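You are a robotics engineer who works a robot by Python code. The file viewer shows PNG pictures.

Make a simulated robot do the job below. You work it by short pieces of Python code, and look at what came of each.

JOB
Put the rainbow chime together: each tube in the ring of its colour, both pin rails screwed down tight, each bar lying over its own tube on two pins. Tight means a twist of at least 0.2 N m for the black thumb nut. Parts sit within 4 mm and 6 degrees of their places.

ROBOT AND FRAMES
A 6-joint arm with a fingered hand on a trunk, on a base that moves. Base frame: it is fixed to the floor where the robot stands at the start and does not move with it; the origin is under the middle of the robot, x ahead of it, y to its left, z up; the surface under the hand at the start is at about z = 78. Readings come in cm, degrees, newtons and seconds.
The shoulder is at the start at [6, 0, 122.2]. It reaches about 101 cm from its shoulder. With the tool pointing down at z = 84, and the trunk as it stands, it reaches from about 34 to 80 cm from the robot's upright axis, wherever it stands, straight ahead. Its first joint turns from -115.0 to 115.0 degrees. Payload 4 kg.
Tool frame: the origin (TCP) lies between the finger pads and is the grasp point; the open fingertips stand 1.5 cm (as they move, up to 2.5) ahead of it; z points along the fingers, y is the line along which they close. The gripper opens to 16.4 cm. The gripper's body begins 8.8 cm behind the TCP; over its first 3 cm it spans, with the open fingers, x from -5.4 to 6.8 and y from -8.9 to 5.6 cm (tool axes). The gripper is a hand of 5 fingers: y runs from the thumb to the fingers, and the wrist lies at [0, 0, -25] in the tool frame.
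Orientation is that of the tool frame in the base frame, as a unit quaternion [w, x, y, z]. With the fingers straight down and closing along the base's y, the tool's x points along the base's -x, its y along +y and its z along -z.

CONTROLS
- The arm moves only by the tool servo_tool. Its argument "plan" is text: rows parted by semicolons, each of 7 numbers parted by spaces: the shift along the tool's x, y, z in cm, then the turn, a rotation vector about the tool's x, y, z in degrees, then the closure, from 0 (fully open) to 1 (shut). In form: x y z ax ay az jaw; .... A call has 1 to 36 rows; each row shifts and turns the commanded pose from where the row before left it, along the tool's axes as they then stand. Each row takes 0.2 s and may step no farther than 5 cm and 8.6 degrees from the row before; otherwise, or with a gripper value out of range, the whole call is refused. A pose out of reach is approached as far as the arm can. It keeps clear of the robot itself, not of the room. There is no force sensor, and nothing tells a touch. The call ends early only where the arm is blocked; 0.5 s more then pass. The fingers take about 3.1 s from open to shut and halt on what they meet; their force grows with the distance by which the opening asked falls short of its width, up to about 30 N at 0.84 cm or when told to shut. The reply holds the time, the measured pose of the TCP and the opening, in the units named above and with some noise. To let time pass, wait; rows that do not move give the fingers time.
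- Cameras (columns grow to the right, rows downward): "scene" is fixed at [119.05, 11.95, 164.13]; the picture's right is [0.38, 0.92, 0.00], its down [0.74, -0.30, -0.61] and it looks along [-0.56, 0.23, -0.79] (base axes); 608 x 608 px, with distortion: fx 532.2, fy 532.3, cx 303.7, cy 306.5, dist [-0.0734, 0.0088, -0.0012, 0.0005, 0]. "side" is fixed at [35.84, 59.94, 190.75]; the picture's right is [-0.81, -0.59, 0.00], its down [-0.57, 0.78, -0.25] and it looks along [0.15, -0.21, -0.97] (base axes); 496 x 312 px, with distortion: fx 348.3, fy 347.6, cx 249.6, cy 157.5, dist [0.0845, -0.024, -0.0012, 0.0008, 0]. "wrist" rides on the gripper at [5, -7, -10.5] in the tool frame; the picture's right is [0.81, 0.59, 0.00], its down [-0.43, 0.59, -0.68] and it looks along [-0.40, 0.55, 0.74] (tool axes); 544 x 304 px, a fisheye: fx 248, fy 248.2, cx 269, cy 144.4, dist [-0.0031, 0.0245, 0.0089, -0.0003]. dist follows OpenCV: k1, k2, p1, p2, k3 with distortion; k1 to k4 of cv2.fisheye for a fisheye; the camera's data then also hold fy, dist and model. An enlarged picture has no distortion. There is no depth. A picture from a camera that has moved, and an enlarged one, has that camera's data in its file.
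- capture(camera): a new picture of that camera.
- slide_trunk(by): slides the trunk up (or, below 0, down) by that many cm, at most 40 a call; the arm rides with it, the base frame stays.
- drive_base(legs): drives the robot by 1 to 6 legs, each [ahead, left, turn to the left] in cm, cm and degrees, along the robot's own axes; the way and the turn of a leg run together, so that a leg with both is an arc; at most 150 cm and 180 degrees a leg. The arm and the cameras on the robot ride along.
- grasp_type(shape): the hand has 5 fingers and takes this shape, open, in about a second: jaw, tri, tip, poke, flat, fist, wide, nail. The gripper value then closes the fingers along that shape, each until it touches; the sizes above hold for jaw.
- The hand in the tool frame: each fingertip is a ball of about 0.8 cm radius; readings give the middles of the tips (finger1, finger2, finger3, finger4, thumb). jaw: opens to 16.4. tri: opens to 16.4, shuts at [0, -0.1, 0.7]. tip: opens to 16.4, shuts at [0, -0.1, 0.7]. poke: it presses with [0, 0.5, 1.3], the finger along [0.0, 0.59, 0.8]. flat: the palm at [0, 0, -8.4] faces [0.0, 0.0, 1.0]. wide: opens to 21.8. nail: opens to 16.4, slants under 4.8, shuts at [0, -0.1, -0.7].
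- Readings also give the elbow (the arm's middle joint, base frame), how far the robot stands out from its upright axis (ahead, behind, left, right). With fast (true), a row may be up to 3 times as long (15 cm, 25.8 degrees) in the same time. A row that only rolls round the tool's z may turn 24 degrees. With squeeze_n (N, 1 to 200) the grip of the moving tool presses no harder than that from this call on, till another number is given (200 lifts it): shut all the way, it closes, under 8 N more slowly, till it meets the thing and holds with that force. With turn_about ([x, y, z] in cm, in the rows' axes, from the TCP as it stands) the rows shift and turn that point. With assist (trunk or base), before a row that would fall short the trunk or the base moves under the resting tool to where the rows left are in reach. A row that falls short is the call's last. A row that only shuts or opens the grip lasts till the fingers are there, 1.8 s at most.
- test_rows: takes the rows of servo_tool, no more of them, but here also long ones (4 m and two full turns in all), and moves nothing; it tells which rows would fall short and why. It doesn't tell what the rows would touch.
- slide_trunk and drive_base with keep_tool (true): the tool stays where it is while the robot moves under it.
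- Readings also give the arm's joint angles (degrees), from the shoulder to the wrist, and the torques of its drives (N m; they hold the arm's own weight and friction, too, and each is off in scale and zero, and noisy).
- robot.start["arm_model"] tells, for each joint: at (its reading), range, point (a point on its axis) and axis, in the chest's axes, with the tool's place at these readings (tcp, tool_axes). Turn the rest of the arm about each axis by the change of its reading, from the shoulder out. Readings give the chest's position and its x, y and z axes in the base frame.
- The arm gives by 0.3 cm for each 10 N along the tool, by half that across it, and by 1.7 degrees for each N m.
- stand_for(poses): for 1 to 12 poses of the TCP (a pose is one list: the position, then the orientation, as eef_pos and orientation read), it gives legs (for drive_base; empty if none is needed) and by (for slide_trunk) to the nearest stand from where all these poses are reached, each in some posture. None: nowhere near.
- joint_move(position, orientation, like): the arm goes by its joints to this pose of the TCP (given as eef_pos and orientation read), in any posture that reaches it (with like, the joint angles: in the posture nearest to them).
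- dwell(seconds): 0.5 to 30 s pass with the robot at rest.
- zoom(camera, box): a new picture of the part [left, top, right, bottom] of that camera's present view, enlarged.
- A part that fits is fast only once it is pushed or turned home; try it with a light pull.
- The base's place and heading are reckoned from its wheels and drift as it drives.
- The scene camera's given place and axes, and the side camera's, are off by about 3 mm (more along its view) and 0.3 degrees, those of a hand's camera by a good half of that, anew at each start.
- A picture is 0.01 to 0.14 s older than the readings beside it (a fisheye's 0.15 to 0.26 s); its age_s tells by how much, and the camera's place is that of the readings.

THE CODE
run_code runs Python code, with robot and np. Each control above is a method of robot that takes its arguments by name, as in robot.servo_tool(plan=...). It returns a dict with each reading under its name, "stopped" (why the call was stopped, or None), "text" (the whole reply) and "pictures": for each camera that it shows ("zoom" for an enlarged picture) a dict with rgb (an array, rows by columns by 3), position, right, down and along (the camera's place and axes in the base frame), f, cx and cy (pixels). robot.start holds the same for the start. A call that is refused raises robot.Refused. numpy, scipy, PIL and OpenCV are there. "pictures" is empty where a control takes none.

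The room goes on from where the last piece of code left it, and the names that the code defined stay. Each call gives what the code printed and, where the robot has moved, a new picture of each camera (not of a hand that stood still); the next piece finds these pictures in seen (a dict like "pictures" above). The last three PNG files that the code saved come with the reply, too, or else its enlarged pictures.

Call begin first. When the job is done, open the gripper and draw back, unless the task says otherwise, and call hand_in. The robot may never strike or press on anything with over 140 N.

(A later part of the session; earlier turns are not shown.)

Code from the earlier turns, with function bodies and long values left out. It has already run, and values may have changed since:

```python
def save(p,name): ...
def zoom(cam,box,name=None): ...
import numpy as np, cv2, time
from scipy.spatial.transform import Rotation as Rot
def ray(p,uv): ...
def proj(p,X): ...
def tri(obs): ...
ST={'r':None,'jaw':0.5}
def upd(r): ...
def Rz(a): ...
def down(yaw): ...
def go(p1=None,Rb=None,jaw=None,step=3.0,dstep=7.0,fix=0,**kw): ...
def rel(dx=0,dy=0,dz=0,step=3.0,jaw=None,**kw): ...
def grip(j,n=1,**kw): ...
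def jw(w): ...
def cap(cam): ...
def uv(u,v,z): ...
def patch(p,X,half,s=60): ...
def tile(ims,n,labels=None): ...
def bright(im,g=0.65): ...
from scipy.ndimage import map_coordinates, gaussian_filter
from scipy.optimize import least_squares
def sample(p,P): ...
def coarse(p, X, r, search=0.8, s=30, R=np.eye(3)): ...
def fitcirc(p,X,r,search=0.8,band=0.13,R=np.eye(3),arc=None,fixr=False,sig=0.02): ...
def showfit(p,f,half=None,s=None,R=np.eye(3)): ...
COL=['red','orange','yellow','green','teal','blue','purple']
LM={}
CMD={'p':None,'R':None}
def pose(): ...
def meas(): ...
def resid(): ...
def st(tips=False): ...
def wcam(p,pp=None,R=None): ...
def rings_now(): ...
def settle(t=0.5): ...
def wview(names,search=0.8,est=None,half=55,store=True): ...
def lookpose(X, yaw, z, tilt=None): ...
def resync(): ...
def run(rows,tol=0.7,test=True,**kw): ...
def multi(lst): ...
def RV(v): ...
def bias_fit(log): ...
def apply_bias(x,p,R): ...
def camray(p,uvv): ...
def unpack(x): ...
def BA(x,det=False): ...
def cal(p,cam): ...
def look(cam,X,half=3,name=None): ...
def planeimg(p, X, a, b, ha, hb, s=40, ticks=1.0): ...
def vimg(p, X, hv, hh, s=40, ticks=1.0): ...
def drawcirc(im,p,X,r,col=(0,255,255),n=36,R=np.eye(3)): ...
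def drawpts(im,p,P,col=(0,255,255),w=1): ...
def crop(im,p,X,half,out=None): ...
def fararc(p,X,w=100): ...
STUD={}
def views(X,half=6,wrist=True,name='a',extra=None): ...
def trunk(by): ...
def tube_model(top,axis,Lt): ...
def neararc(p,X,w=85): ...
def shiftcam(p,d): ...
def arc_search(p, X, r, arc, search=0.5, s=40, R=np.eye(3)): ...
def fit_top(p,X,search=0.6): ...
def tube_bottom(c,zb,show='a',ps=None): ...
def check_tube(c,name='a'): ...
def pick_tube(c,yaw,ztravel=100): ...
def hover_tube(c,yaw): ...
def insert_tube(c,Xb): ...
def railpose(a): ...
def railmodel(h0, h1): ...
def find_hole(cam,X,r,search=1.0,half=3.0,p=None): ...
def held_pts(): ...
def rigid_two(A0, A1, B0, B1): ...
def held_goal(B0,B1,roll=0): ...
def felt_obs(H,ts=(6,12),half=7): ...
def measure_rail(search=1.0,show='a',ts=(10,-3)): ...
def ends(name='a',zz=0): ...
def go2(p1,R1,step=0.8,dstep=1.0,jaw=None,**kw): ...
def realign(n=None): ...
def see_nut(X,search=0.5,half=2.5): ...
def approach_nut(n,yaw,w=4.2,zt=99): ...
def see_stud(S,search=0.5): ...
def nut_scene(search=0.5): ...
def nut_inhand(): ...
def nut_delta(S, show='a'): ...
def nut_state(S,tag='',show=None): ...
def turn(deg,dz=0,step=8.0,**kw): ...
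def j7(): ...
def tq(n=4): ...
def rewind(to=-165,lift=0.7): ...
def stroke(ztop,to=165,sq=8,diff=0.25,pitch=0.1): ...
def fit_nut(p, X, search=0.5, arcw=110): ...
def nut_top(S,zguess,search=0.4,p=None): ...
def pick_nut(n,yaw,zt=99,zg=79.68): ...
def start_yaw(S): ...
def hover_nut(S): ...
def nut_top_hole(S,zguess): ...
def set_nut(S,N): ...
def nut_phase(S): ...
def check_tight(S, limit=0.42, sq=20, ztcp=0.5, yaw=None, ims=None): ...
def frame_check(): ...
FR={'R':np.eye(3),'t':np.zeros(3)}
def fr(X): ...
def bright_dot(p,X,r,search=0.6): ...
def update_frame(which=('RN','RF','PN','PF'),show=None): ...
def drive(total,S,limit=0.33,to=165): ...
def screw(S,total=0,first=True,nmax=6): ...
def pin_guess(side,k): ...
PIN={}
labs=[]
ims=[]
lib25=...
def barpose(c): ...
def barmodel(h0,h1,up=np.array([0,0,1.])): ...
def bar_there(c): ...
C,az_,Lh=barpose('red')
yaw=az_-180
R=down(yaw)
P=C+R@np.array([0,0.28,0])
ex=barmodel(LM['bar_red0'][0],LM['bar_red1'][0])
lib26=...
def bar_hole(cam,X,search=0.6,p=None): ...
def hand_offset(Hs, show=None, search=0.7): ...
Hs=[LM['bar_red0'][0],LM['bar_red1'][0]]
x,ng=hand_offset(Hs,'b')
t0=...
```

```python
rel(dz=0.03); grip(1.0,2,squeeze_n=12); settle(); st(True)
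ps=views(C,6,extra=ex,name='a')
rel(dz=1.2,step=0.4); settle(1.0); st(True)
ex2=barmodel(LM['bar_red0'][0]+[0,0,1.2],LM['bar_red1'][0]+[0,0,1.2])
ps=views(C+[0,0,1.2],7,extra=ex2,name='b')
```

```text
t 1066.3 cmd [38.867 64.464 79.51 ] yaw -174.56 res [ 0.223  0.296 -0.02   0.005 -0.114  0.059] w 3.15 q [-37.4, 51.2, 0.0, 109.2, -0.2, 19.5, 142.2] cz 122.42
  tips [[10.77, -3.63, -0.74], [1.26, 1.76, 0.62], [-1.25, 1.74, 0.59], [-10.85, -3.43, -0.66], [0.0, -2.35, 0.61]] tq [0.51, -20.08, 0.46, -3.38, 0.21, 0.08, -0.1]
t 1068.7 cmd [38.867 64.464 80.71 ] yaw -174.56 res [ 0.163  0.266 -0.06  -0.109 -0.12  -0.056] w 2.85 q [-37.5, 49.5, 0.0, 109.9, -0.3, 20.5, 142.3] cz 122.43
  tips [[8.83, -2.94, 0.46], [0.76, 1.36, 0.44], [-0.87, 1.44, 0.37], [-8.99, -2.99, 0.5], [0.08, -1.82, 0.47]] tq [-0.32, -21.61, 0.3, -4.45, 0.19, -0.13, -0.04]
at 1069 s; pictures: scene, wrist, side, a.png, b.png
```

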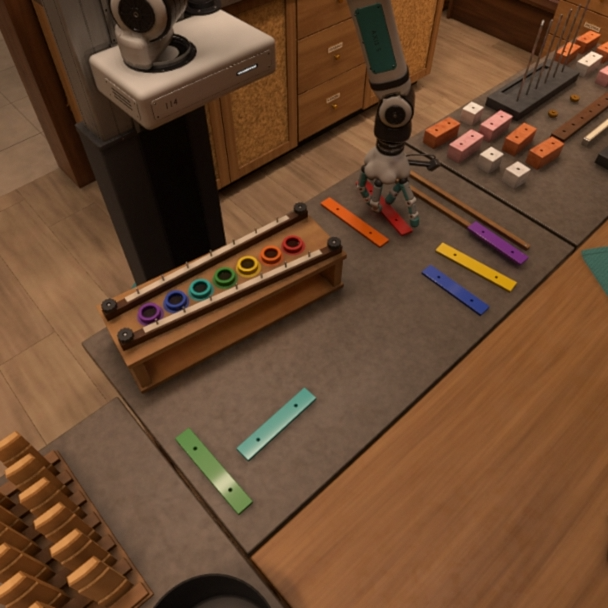

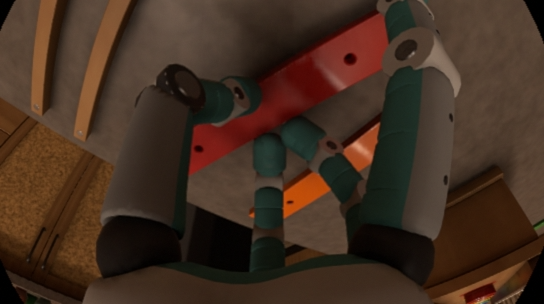

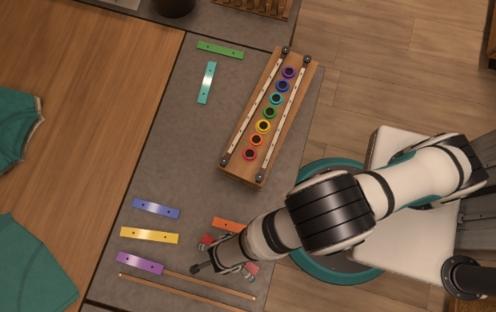

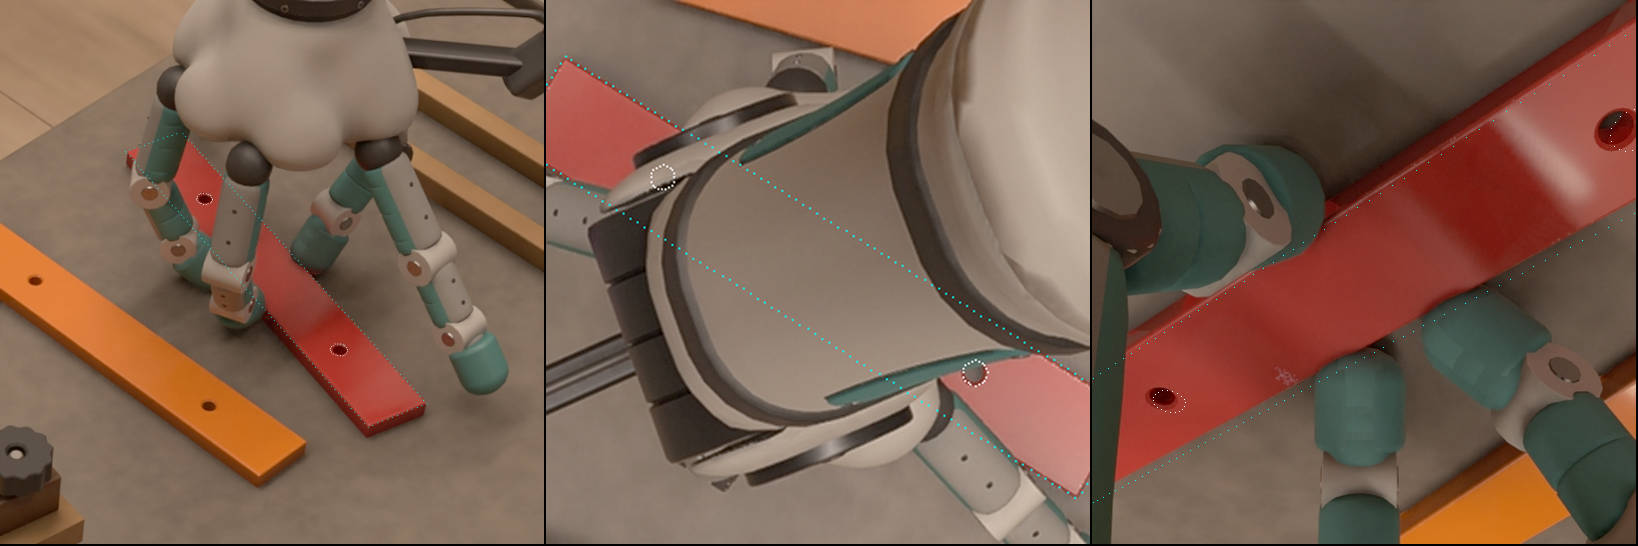

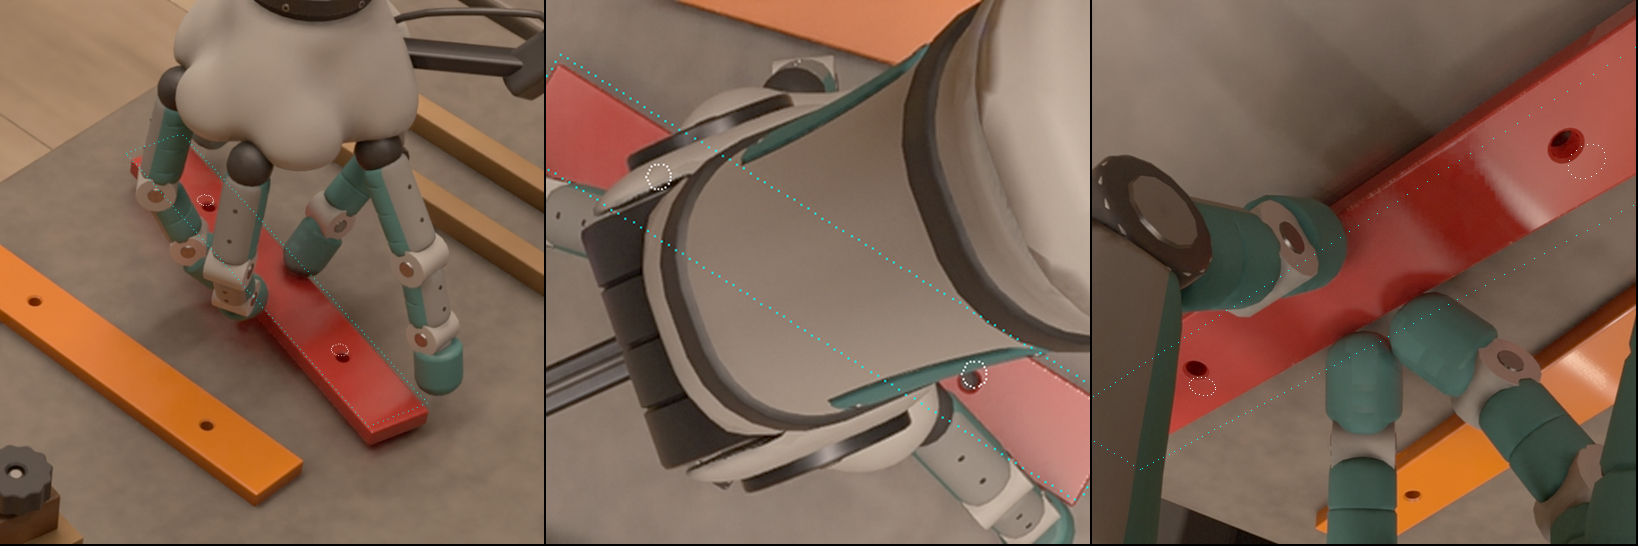

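```python
rel(dz=-0.75,step=0.25); settle(); print(tq(2)); st(True)
grip(jw(4.6)); rel(dz=4,step=1); settle()
def relocate_bar(c,search=1.0):
    ims=[]
    for i in '01':
        n='bar_%s%s'%(c,i); X=LM[n][0]; f=find_hole('scene',X,0.28,search); print(n,f['X']-X,'%.2f %.2f'%(f['score'],f['inl'])); ims.append(showfit(f['p'],f,1.5,80))
        if f['score']>0.15: LM[n]=(f['X'],LM[n][1])
    print('spacing',barpose(c)[2]); return ims
rel(dz=12); ims=relocate_bar('red'); save(tile(ims,2),'a.png')
```

```text
[ -0.14  -20.475   0.755  -4.5     0.125  -0.05   -0.09 ]
t 1071.0 cmd [38.867 64.464 79.96 ] yaw -174.56 res [ 0.063  0.226  0.11   0.005 -0.114 -0.056] w 2.89 q [-37.4, 50.6, 0.0, 109.4, -0.1, 19.9, 142.2] cz 122.43
  tips [[8.83, -2.94, 0.46], [0.84, 1.54, 0.38], [-0.93, 1.53, 0.38], [-8.99, -2.99, 0.5], [0.08, -1.82, 0.47]] tq [-0.32, -20.16, 0.61, -4.36, 0.12, -0.04, -0.07]
bar_red0 [-0.002  0.239  0.   ] 1.02 0.78
bar_red1 [-0.004  0.238  0.   ] 0.99 0.90
spacing 10.970654884390722
at 1075 s; pictures: scene, wrist, side, a.png
```

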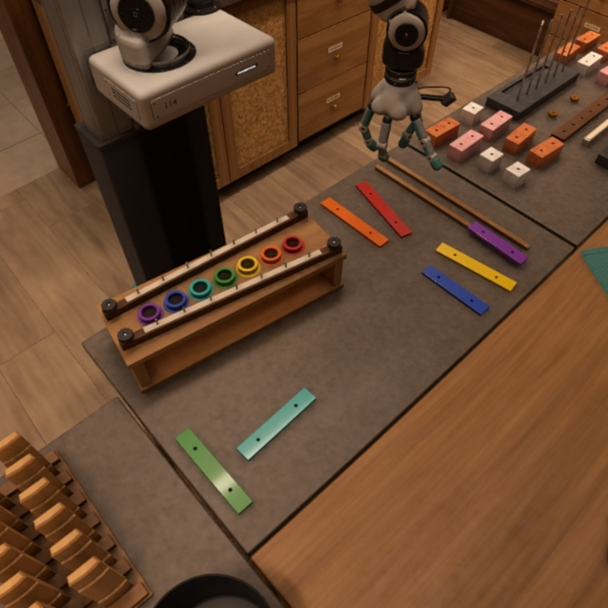

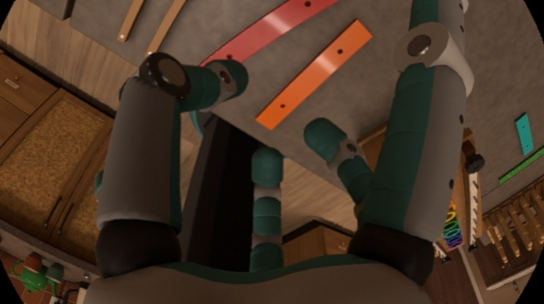

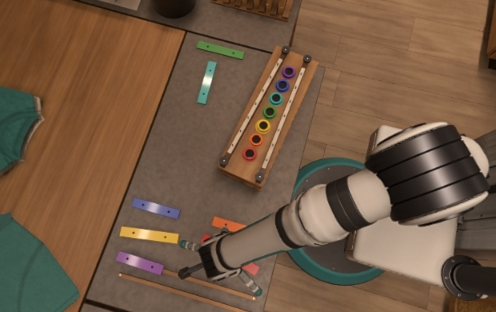

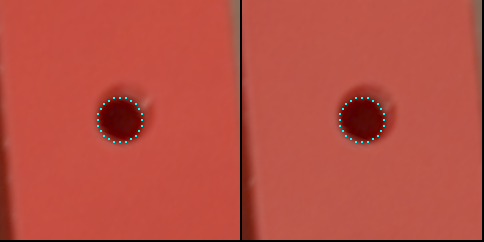

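```python
upd(robot.grasp_type(shape='nail')); ST['jaw']=0; grip(jw(4.5),2); settle(); st(True)
C,az_,Lh=barpose('red'); yaw=az_-180; R=down(yaw); P=C+R@np.array([0,0.28,0]); Hs=[LM['bar_red0'][0],LM['bar_red1'][0]]
go([P[0],P[1],81.8],yaw,step=2); settle(); x,ng=hand_offset(Hs)
go([P[0]-x[0],P[1]-x[1],79.1],yaw-x[3],step=0.8); settle(); t0=tq(3); print(t0)
for k in range(9):
    rel(dz=-0.13); t=tq(3); print('%.2f'%CMD['p'][2],'res %.2f'%resid()[2],t,np.array(ST['r']['fingertips'])[:,2])
    if t[1]-t0[1]>0.9: break
ex=barmodel(*Hs); ps=views(C,6,extra=ex)
```

```text
t 1080.0 cmd [38.867 64.464 95.96 ] yaw -174.56 res [ 0.063  0.296  0.16   0.005 -0.114  0.059] w 4.76 q [-37.4, 28.5, 0.0, 115.3, -0.1, 36.2, 142.2] cz 122.43
  tips [[11.03, -3.57, -0.81], [1.79, 2.48, -0.8], [-1.73, 2.55, -0.78], [-11.19, -3.67, -1.1], [0.0, -3.13, -0.9]] tq [-0.59, -18.3, 0.16, -6.98, 0.21, -0.03, -0.15]
  hand offset [ 0.098  0.095  0.066 -0.168] scores [0.83, 0.98] cost 0.3 res [-0.16   0.352  0.02   0.12  -0.109 -0.428]
[ -0.187 -21.867   0.623  -4.527   0.227  -0.117  -0.06 ]
78.97 res -0.08 [ -0.05  -21.64    0.387  -4.347   0.2    -0.103  -0.07 ] [-1.06 -0.8  -0.78 -1.1  -0.9 ]
78.84 res 0.15 [ -0.313 -21.603   0.453  -4.58    0.187  -0.14   -0.027] [-1.06 -0.8  -0.78 -1.1  -0.9 ]
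78.71 res 0.01 [ -0.19  -21.687   0.753  -4.633   0.17   -0.103  -0.057] [-1.06 -0.8  -0.78 -1.1  -0.9 ]
78.58 res -0.04 [ -0.313 -21.663   0.51   -4.357   0.197  -0.103  -0.067] [-1.06 -0.8  -0.78 -1.1  -0.9 ]
78.45 res -0.02 [ -0.087 -21.76    0.49   -4.577   0.16   -0.073  -0.053] [-1.06 -0.8  -0.78 -1.1  -0.9 ]
78.32 res -0.09 [ -0.167 -21.67    0.63   -4.4     0.21   -0.087  -0.077] [-1.06 -0.8  -0.78 -1.1  -0.9 ]
78.19 res -0.08 [ -0.177 -21.88    0.627  -4.303   0.167  -0.087  -0.087] [-1.06 -0.8  -0.78 -1.1  -0.9 ]
78.06 res -0.03 [ -0.053 -21.403   0.543  -4.523   0.15   -0.103  -0.047] [-1.09 -0.77 -0.78 -1.19 -0.87]
77.93 res 0.10 [ -0.147 -20.667   0.623  -4.287   0.197  -0.227  -0.087] [-1.09 -0.72 -0.78 -1.19 -0.75]
at 1104 s; pictures: scene, wrist, side, a.png
```

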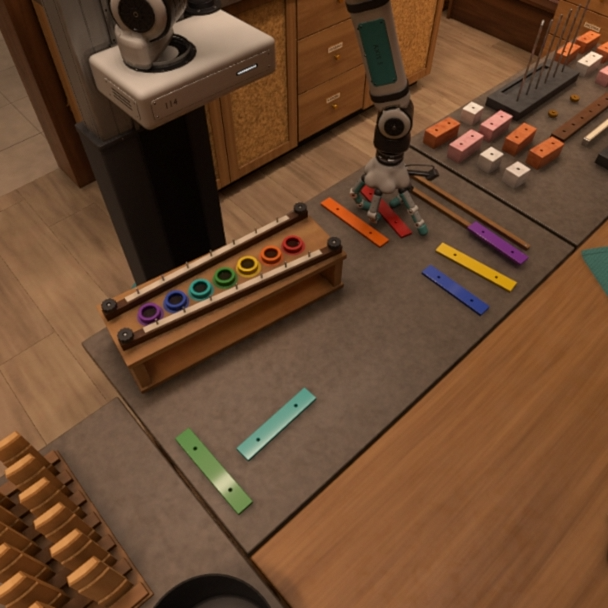

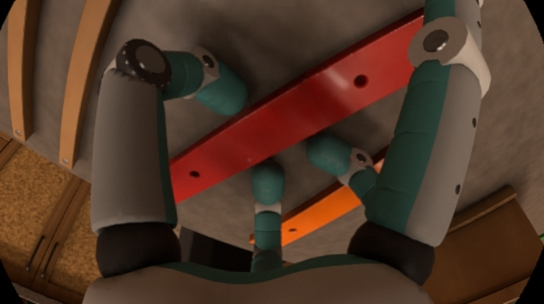

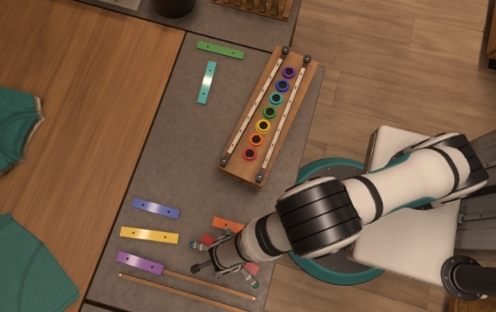

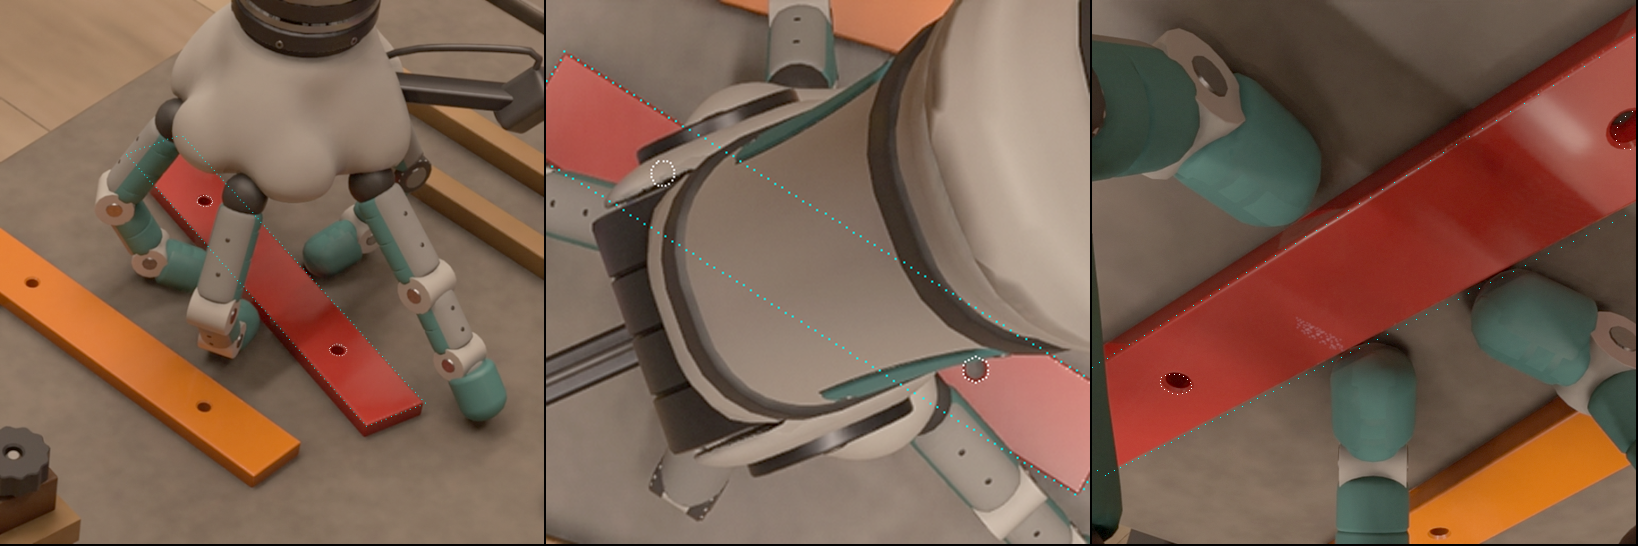

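```python
rel(dz=0.04); grip(1.0,2,squeeze_n=5); st(True)
ps=views(C,6,extra=ex,name='a')
rel(dz=1.6,step=0.8); settle(1.0); st(True)
ex2=barmodel(Hs[0]+[0,0,1.6],Hs[1]+[0,0,1.6])
ps=views(C+[0,0,1.6],7,extra=ex2,name='b')
```

```text
t 1110.2 cmd [39.072 64.684 77.97 ] yaw -174.59 res [ 0.128  0.066  0.14   0.354 -0.213 -0.367] w 4.72 q [-37.3, 53.5, 0.0, 107.7, 0.3, 18.4, 142.1] cz 122.43
  tips [[11.29, -3.66, -1.09], [1.8, 2.5, -0.76], [-1.76, 2.49, -0.78], [-11.25, -3.55, -1.19], [-0.03, -3.02, -0.76]] tq [-0.13, -19.88, 0.42, -4.33, 0.23, -0.15, -0.08]
t 1113.3 cmd [39.072 64.684 79.57 ] yaw -174.59 res [ 0.058  0.316 -0.02   0.005 -0.114 -0.482] w 4.74 q [-37.4, 51.4, 0.0, 108.7, 0.0, 19.6, 142.5] cz 122.43
  tips [[11.29, -3.66, -1.09], [1.8, 2.5, -0.76], [-1.76, 2.49, -0.78], [-11.25, -3.55, -1.19], [-0.04, -3.01, -0.79]] tq [-0.32, -21.65, 0.69, -4.69, 0.18, -0.12, -0.07]
at 1114 s; pictures: scene, wrist, side, a.png, b.png
```

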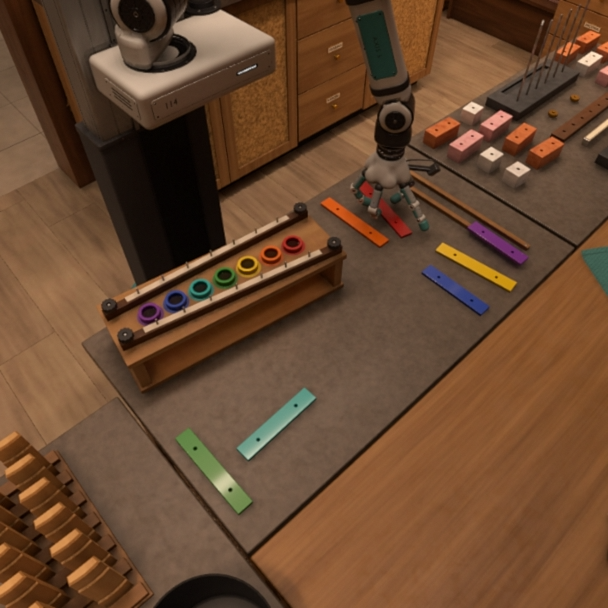

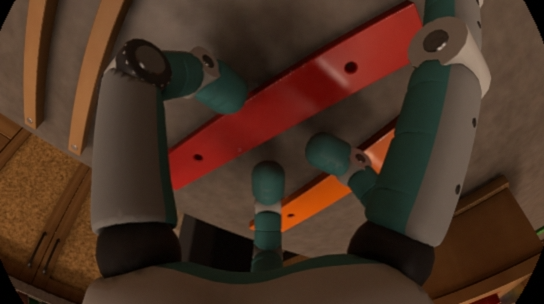

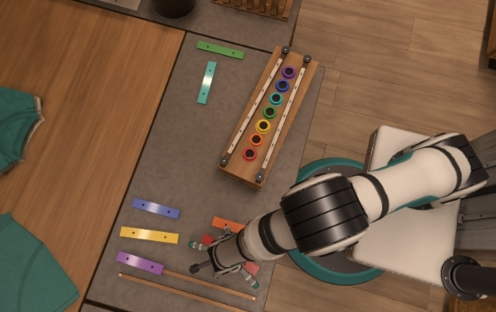

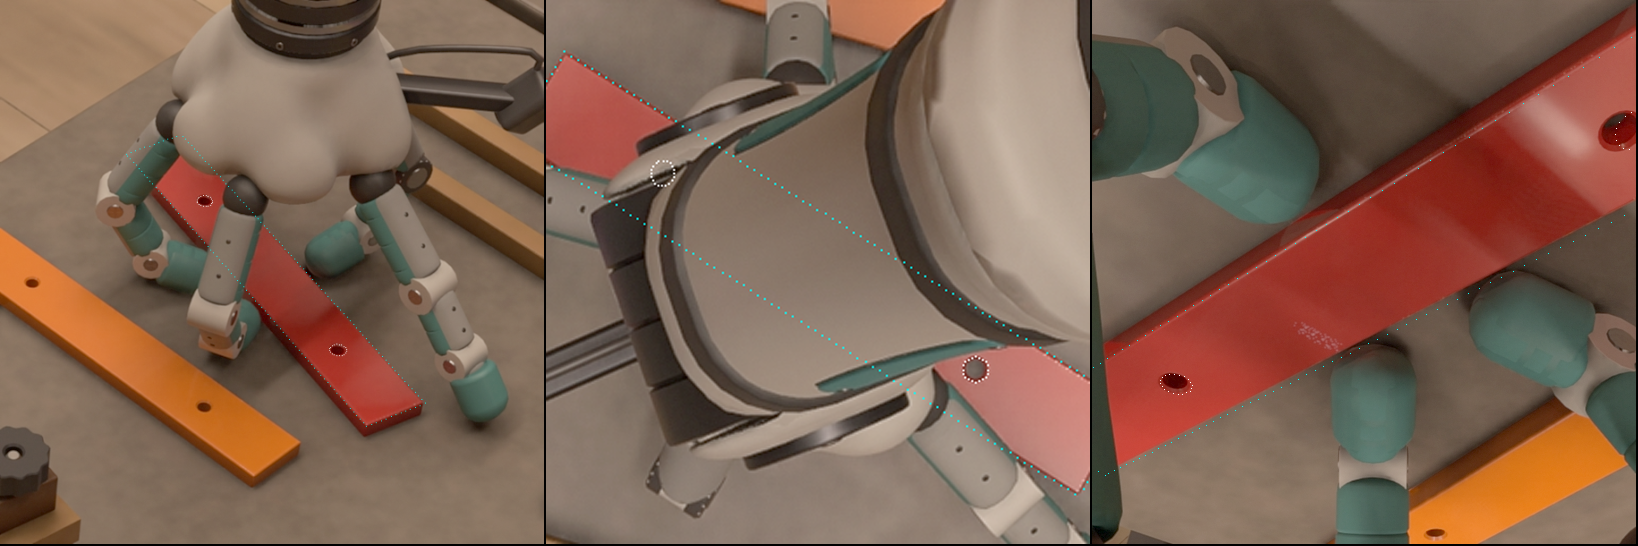

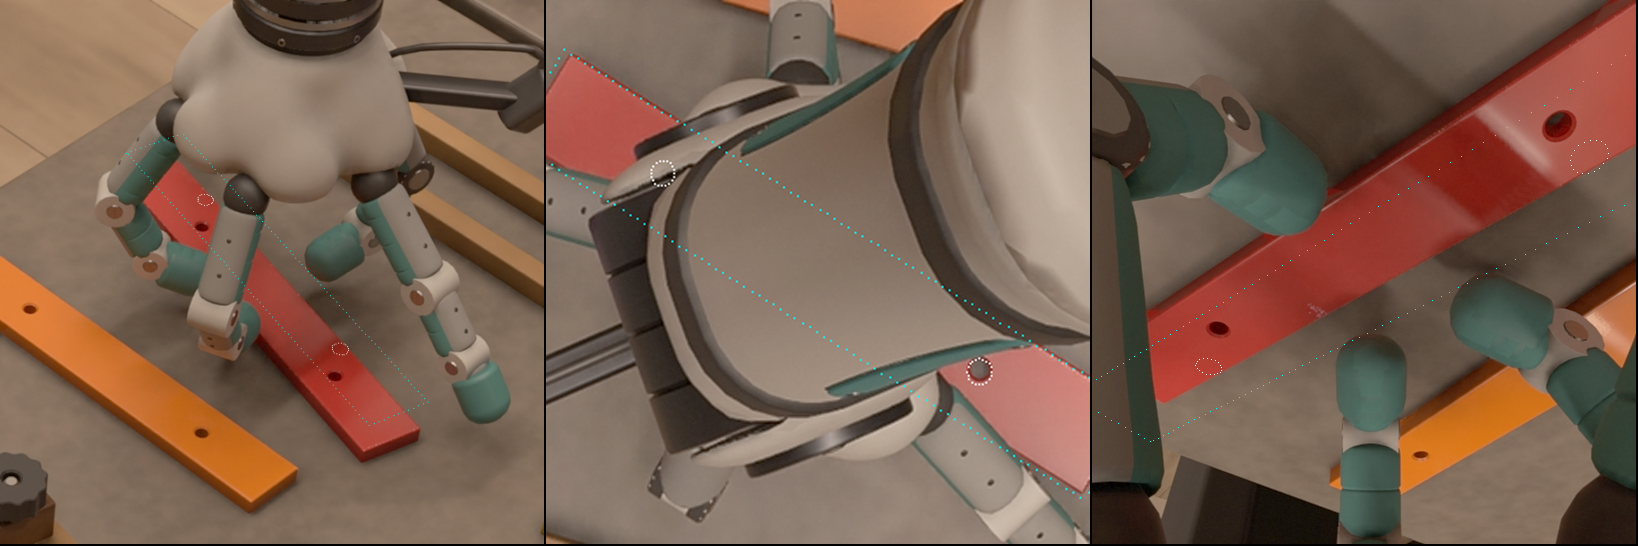

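```python
grip(jw(5.2)); grip(jw(4.4),2); settle(); st(True)
go([CMD['p'][0],CMD['p'][1],78.2],step=0.5); settle(); print(tq(2))
grip(1.0,2,squeeze_n=6); settle(); st(True)
ps=views(C,6,extra=ex,name='a')
```

```text
t 1118.8 cmd [39.072 64.684 79.57 ] yaw -174.59 res [ 0.048  0.256 -0.12   0.005 -0.114 -0.482] w 4.28 q [-37.4, 51.4, 0.0, 108.7, 0.0, 19.6, 142.5] cz 122.43
  tips [[10.88, -3.53, -0.85], [1.82, 2.48, -0.79], [-1.67, 2.38, -0.67], [-11.44, -3.73, -1.21], [0.06, -3.06, -0.7]] tq [-0.33, -21.55, 0.87, -4.43, 0.18, -0.1, -0.09]
[ -0.115 -21.64    0.66   -4.53    0.145  -0.115  -0.1  ]
t 1123.2 cmd [39.072 64.684 78.2  ] yaw -174.59 res [ 0.148  0.336  0.01   0.354 -0.213 -0.482] w 3.18 q [-37.4, 53.0, 0.0, 108.1, 0.2, 18.3, 142.3] cz 122.43
  tips [[10.32, -3.3, -0.23], [1.29, 1.91, -0.82], [-1.3, 1.87, -0.81], [-10.37, -3.46, -0.35], [0.06, -2.19, -0.78]] tq [0.12, -20.03, 0.77, -3.93, 0.11, 0.21, -0.1]
at 1123 s; pictures: scene, wrist, side, a.png
```

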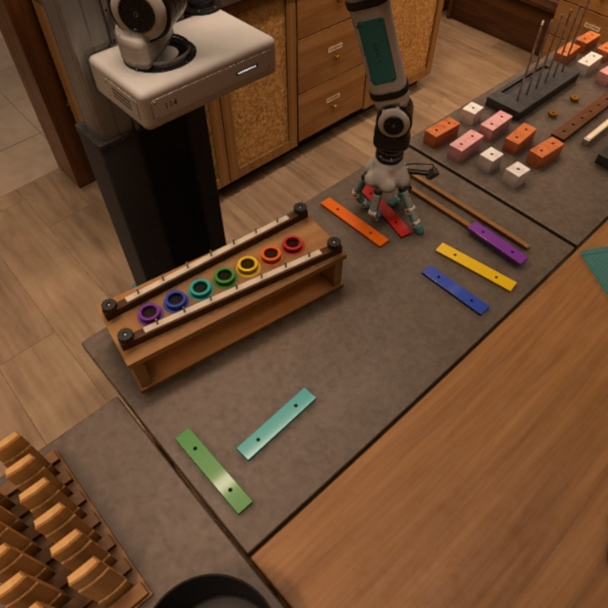

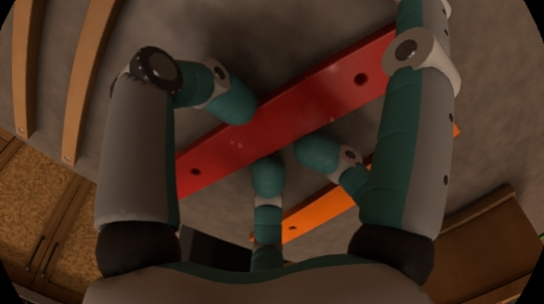

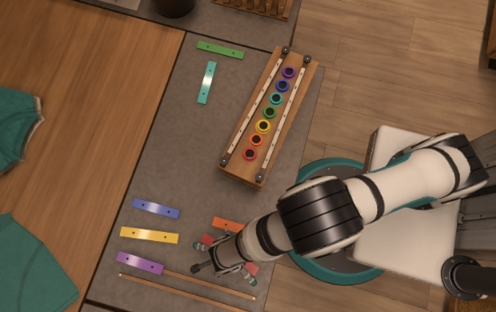

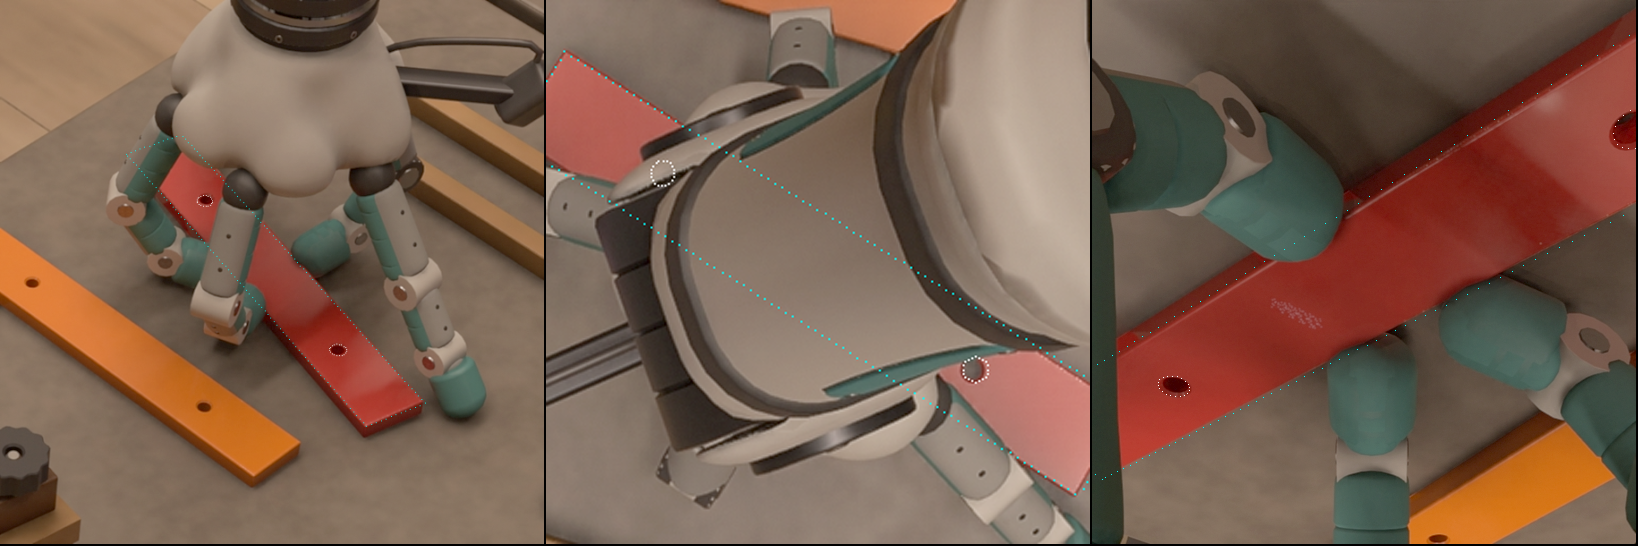

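```python
rel(dz=1.6,step=0.8); st(True); settle(1.5); st(True)
ps=views(C+[0,0,1.6],7,extra=ex2,name='b')
```

```text
t 1124.0 cmd [39.072 64.684 79.8  ] yaw -174.59 res [ 0.048  0.096  0.02   0.12  -0.109 -0.482] w 3.21 q [-37.3, 50.8, 0.0, 109.1, 0.0, 19.8, 142.5] cz 122.42
  tips [[9.96, -3.2, 0.04], [1.29, 1.91, -0.82], [-1.3, 1.87, -0.81], [-9.38, -3.11, 0.29], [0.06, -2.19, -0.78]] tq [0.1, -22.01, 0.44, -4.56, 0.13, -0.04, -0.02]
t 1125.5 cmd [39.072 64.684 79.8  ] yaw -174.59 res [ 0.058  0.106 -0.02   0.12  -0.109 -0.596] w 3.11 q [-37.3, 50.9, 0.0, 109.0, -0.1, 19.8, 142.5] cz 122.43
  tips [[9.96, -3.2, 0.04], [1.45, 1.91, -0.79], [-1.33, 1.83, -0.66], [-9.38, -2.93, 0.36], [0.06, -2.19, -0.78]] tq [-0.03, -21.74, 0.52, -4.76, 0.2, -0.1, -0.06]
at 1125 s; pictures: scene, wrist, side, b.png
```

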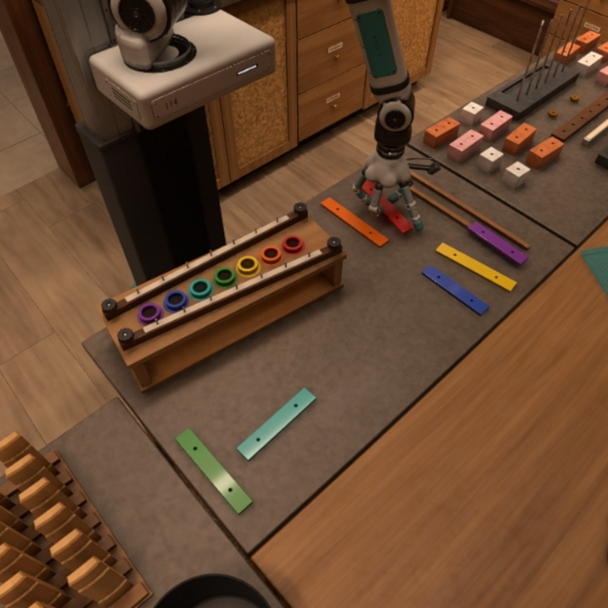

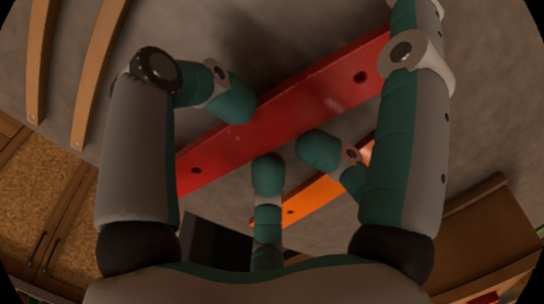

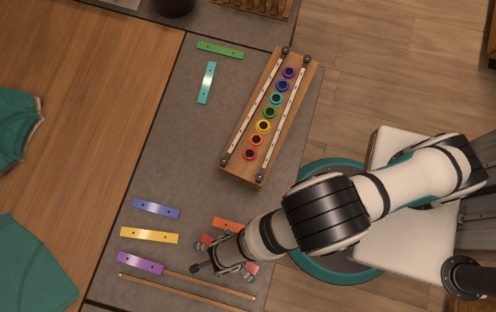

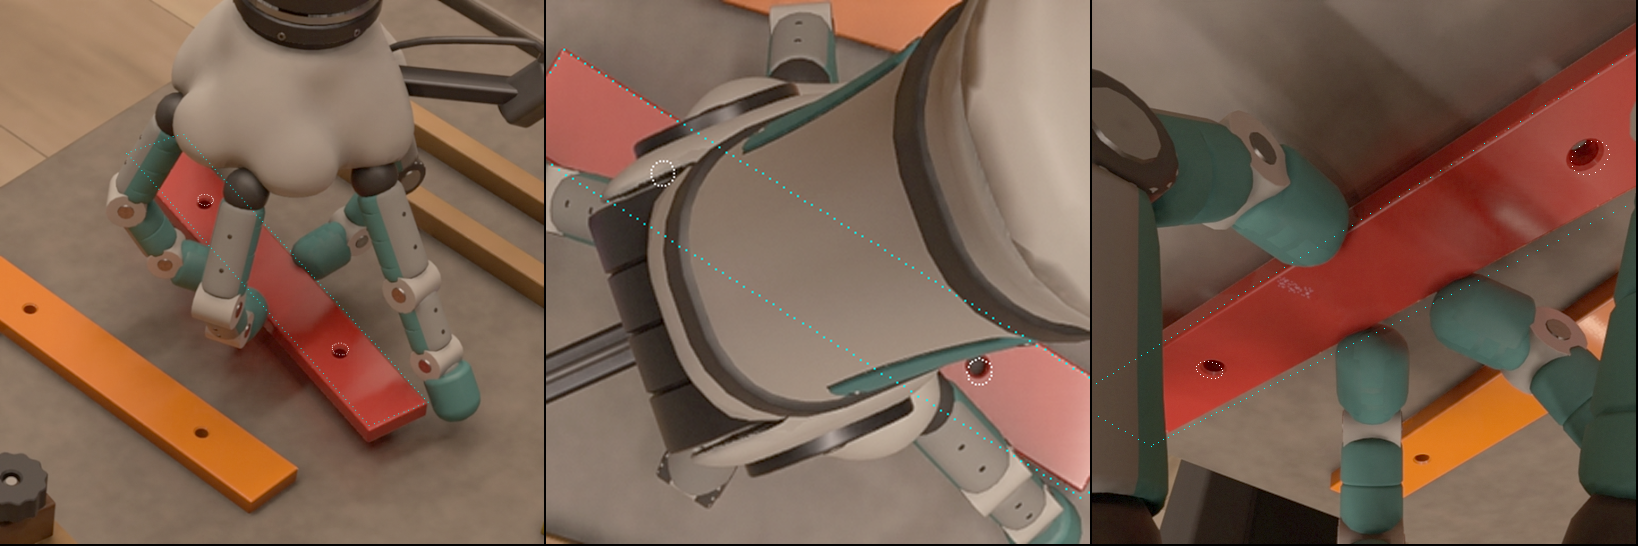

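```python
lib27=r'''
BAR={}
def bar_frame():
    p,R=pose(); return p+R@BAR['c'],R@BAR['R']      # top face centre; columns: along, across, up
def bar_pts(c,Rb): return [c+Rb[:,0]*s*BAR['L']/2-Rb[:,2]*0.06 for s in (-1,1)]
def hue_of(im):
    im=np.asarray(im,np.float32); return im/np.maximum(np.linalg.norm(im,axis=-1,keepdims=True),1e-3)
def edge_obs(p,c,Rb,side,search=0.45):
    hl=BAR['L']/0.552/2; out=[]; g=np.arange(-search,search,0.01)
    ts=np.arange(-hl+0.6,hl-0.5,0.35)
    P=c+ts[:,None,None]*Rb[:,0]+(side*(1.5+g))[None,:,None]*Rb[:,1]
    im,ok=sample(p,P); im=gaussian_filter(im,(0,2,0)); h=hue_of(im); ref=BAR['hue']
    for i,t in enumerate(ts):
        if not ok[i].all(): continue
        dh=np.linalg.norm(h[i]-np.median(h[i][:15],0),axis=1)
        if np.linalg.norm(np.median(h[i][:15],0)-ref)>BAR.get('tol',0.22): continue
        d=np.linalg.norm(np.gradient(np.sqrt(im[i]+2),axis=0),axis=1); k=d.argmax()
        if 8<k<len(g)-8 and d[k]>0.04 and dh[min(k+10,len(g)-1)]>0.1 and dh[max(k-10,0)]<0.12: out.append((t,ray(p,proj(p,P[i,k])),P[i,k]))
    return out
def fit_bar(views_,search=0.6,show=None,prior=(0.3,3.0)):
    # views_: calibrated pictures; the holes and the far long edge in each
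    c0,R0_=bar_frame(); c,Rb=c0,R0_; hobs=[]; eobs=[]
    for p in views_:
        for i,X in enumerate(bar_pts(c,Rb)):
            u,v=proj(p,X); H_,W_=p['rgb'].shape[:2]
            if not(15<u<W_-15 and 15<v<H_-15): continue
            f=find_hole(None,X,0.29,search,p=p)
            ring,ok=sample(p,f['X']+0.6*np.stack([np.cos(np.arange(12)*.5236),np.sin(np.arange(12)*.5236),np.zeros(12)],-1)[None])
            same=(np.linalg.norm(hue_of(ring[0])-BAR['hue'],axis=1)<0.3).mean()
            if f['score']>0.12 and f['inl']>0.3 and same>0.7: hobs.append((i,p,ray(p,f['uv']),f))
    def model(x): return c0+x[:3],RV(x[3:])@R0_
    def res(x):
        c,Rb=model(x); Hh=bar_pts(c,Rb); out=[]
        for i,p,r_,f in hobs: out+=list(np.cross(Hh[i]-p['position'],r_)/0.03)
        for side,p,r_ in eobs:
            m=np.cross(Rb[:,0],r_); out.append((c+side*1.5*Rb[:,1]-0.02*Rb[:,2]-p['position'])@m/np.linalg.norm(m)/0.05)
        return out+list(x[:3]/prior[0])+list(x[3:]/prior[1])
    s=least_squares(res,np.zeros(6),loss='soft_l1'); dots=[]
    for it in range(2):
        c,Rb=model(s.x); eobs=[]; dots=[]
        for p in views_:
            side=1 if (c-p['position'])@Rb[:,1]>0 else -1
            E=edge_obs(p,c,Rb,side,0.45 if it==0 else 0.25); eobs+=[(side,p,r_) for t,r_,P in E]; dots.append([P for t,r_,P in E])
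        s=least_squares(res,s.x,loss='cauchy')
    c,Rb=model(s.x); sd=np.sqrt(np.diag(np.linalg.inv(s.jac.T@s.jac)))
    if show:
        ims=[]
        for p,dd in zip(views_,dots):
            im=bright(p['rgb']).copy(); H_=bar_pts(c,Rb); barmodel(H_[0]+0.02*Rb[:,2],H_[1]+0.02*Rb[:,2],Rb[:,2])(im,p)
            if dd: drawpts(im,p,dd,(255,255,0),2)
            ims.append(im)
        save(tile(ims,3),show+'.png')
    return c,Rb,dict(nh=[(i,p.get('cam')) for i,p,r_,f in hobs],ne=len(eobs),sd=sd,cost=s.cost)
def wrist_bar_views():
    a=wcam(zoom('wrist',[160,70,300,210])); b=wcam(zoom('wrist',[260,30,400,170])); a['cam']=b['cam']='w'; return [a,b]
def inhand(show=None,search=0.6):
    c,Rb,info=fit_bar(wrist_bar_views(),search,show); p,R=pose()
    BAR['c']=R.T@(c-p); BAR['R']=R.T@Rb; print('  in hand',BAR['c'],'turn',bar_angles(),info['nh'],info['ne'],'sd',info['sd'],'cost %.1f'%info['cost']); return info
BR0=np.array([[1,0,0],[0,-1,0],[0,0,-1.]])
def bar_angles(): return np.degrees(Rot.from_matrix(BAR['R']@BR0.T).as_rotvec())
def bar_start(c,ztop):
    BAR.clear(); BAR['L']=barpose(c)[2]; BAR['name']=c; BAR['c']=np.array([0,-0.2,ztop]); BAR['R']=BR0.copy()
    p,R=pose(); w=wrist_bar_views()[1]; v,ok=sample(w,(p+R@BAR['c']+np.arange(1.5,3.6,0.1)[:,None]*R[:,0])[None]); BAR['hue']=hue_of(np.median(v[0],0)); print('  hue',BAR['hue'])
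'''
open('lib27.py','w').write(lib27); exec(lib27)
bar_start('red',-0.6); inhand('a',0.8)
settle(5); inhand(); print(ST['r']['fingertips'])
for k in range(2):
    rel(dz=1.0,step=1); rel(dz=-1.0,step=1); rel(dy=1.5); rel(dy=-1.5)
settle(); inhand('b'); print(ST['r']['fingertips'])
```

```text
hue [0.953 0.245 0.179]
  in hand [ 0.054 -0.314 -0.509] turn [ 6.222  0.012 -0.519] [(0, 'w'), (1, 'w')] 49 sd [0.035 0.091 0.142 1.603 1.323 1.191] cost 2.5
  in hand [ 0.04  -0.328 -0.448] turn [ 5.402  1.75  -0.132] [(0, 'w'), (1, 'w')] 51 sd [0.033 0.094 0.141 1.454 1.36  1.093] cost 1.6
[[9.96, -3.2, 0.04], [1.45, 1.91, -0.79], [-1.39, 1.95, -0.74], [-9.38, -2.93, 0.36], [0.0, -2.25, -0.68]]
  in hand [ 0.028 -0.309 -0.407] turn [5.566 2.408 0.415] [(0, 'w'), (1, 'w')] 51 sd [0.032 0.092 0.135 1.385 1.287 1.068] cost 1.1
[[9.97, -3.23, -0.06], [1.45, 1.91, -0.79], [-1.28, 1.91, -0.71], [-9.38, -2.93, 0.36], [0.0, -2.25, -0.68]]
at 1136 s; pictures: scene, wrist, side, a.png, b.png
```

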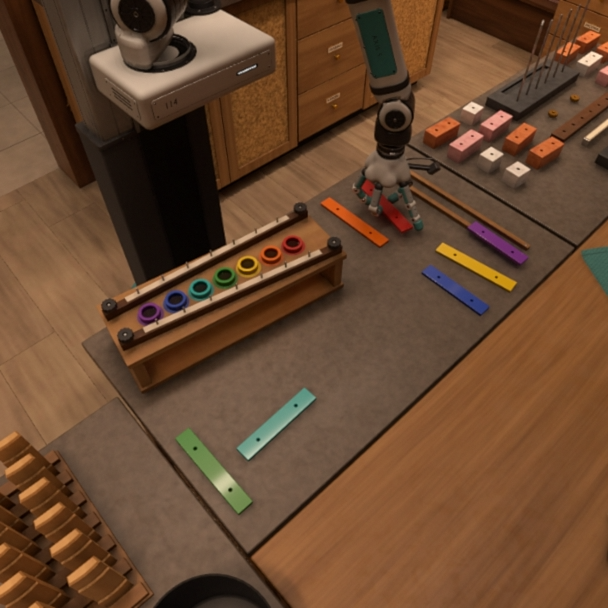

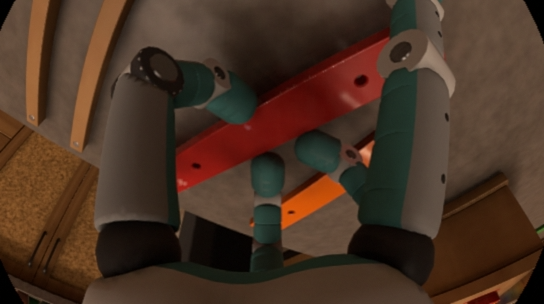

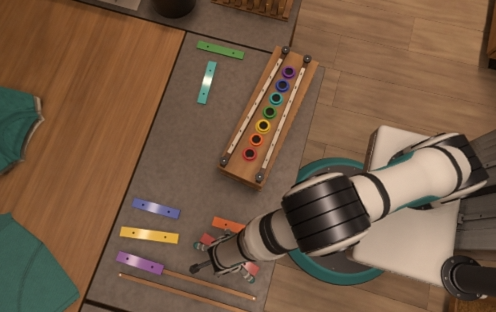

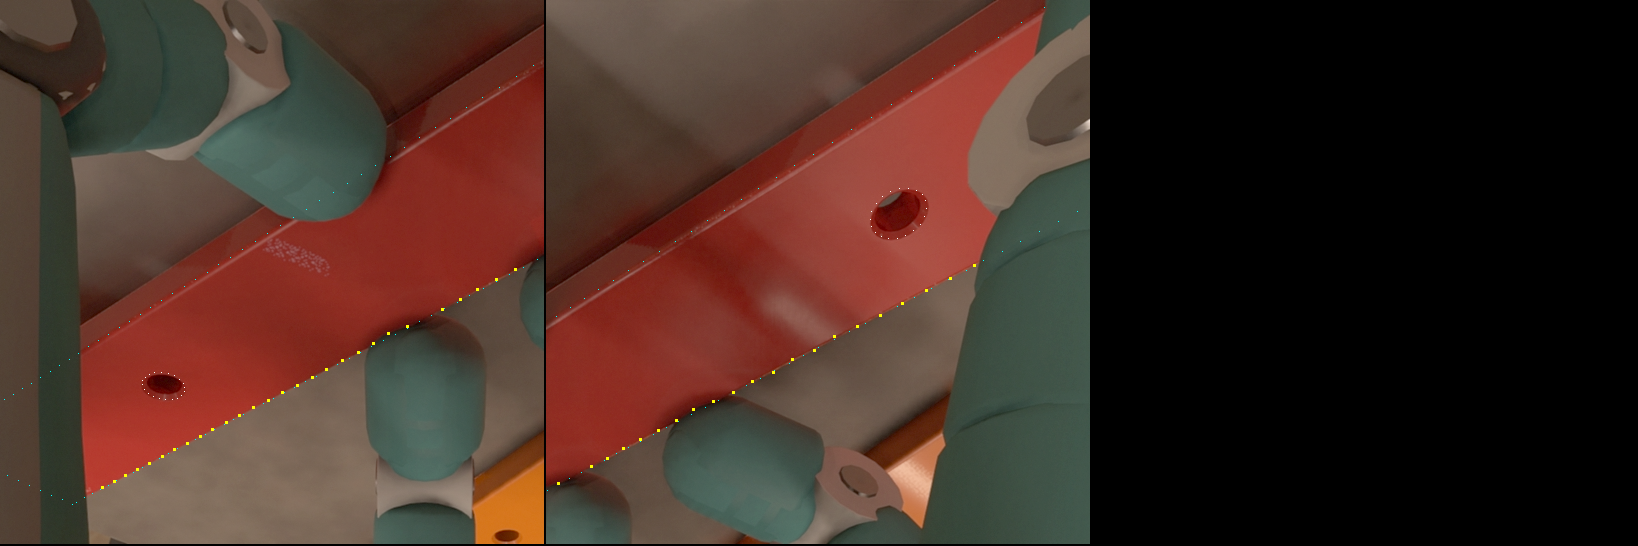

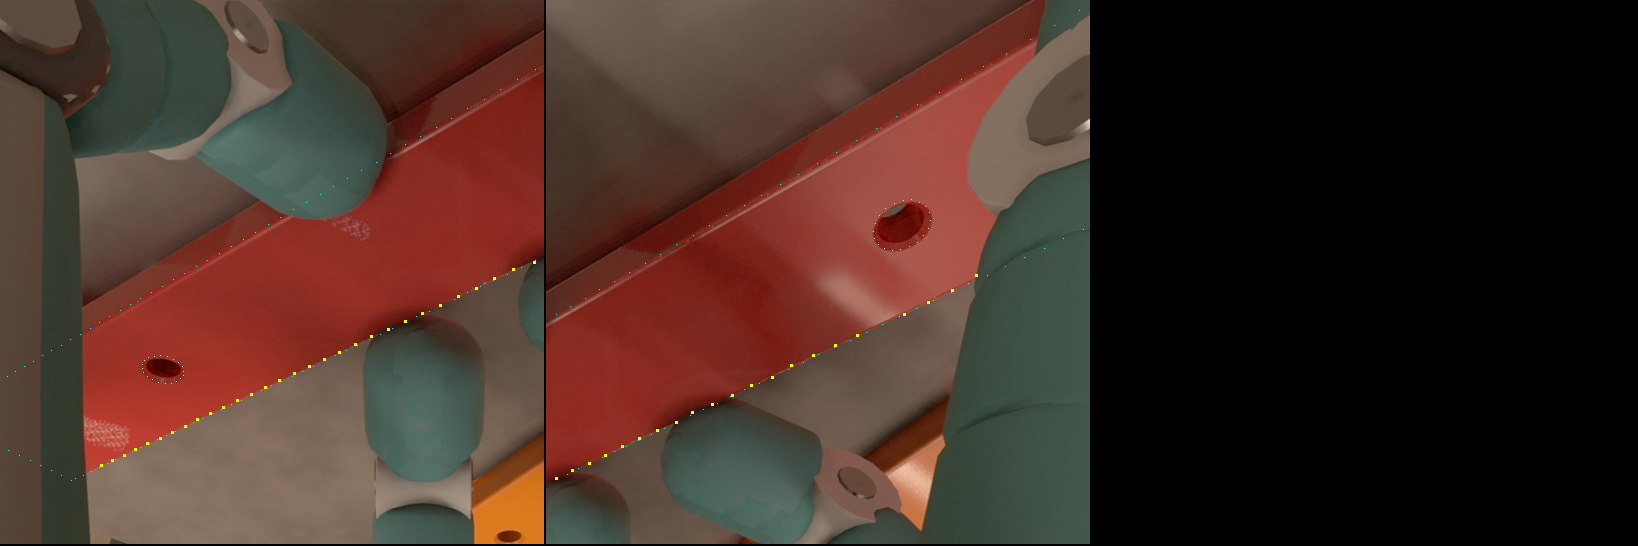

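```python
rel(dz=-0.3)
for k in range(4):
    settle(5); inhand('b' if k==3 else None); print('   ',ST['r']['fingertips'],ST['r']['gripper_width'])
```

```text
in hand [ 0.041 -0.337 -0.406] turn [ 5.354  2.496 -0.039] [(0, 'w'), (1, 'w')] 51 sd [0.032 0.09  0.133 1.388 1.261 1.036] cost 1.7
    [[10.05, -3.24, 0.01], [1.45, 1.91, -0.79], [-1.28, 1.91, -0.71], [-9.38, -2.93, 0.36], [0.0, -2.25, -0.68]] 3.06
  in hand [ 0.026 -0.39  -0.448] turn [6.101 1.539 0.094] [(0, 'w'), (1, 'w')] 48 sd [0.033 0.09  0.136 1.41  1.315 1.082] cost 0.8
    [[10.05, -3.24, 0.01], [1.54, 1.89, -0.84], [-1.35, 1.79, -0.69], [-9.38, -2.93, 0.36], [0.06, -2.38, -0.69]] 3.13
  in hand [ 0.022 -0.329 -0.428] turn [6.894 1.796 0.065] [(0, 'w'), (1, 'w')] 51 sd [0.033 0.09  0.135 1.386 1.287 1.063] cost 1.3
    [[10.05, -3.24, 0.01], [1.54, 1.89, -0.84], [-1.41, 1.93, -0.67], [-9.38, -2.93, 0.36], [0.01, -2.28, -0.83]] 3.13
  in hand [ 0.024 -0.332 -0.434] turn [7.346 1.22  0.114] [(0, 'w'), (1, 'w')] 51 sd [0.033 0.089 0.133 1.355 1.307 1.062] cost 1.1
    [[10.05, -3.24, 0.01], [1.36, 1.97, -0.86], [-1.41, 1.93, -0.67], [-9.38, -2.93, 0.36], [0.05, -2.33, -0.71]] 3.13
at 1157 s; pictures: scene, wrist, side, b.png
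```

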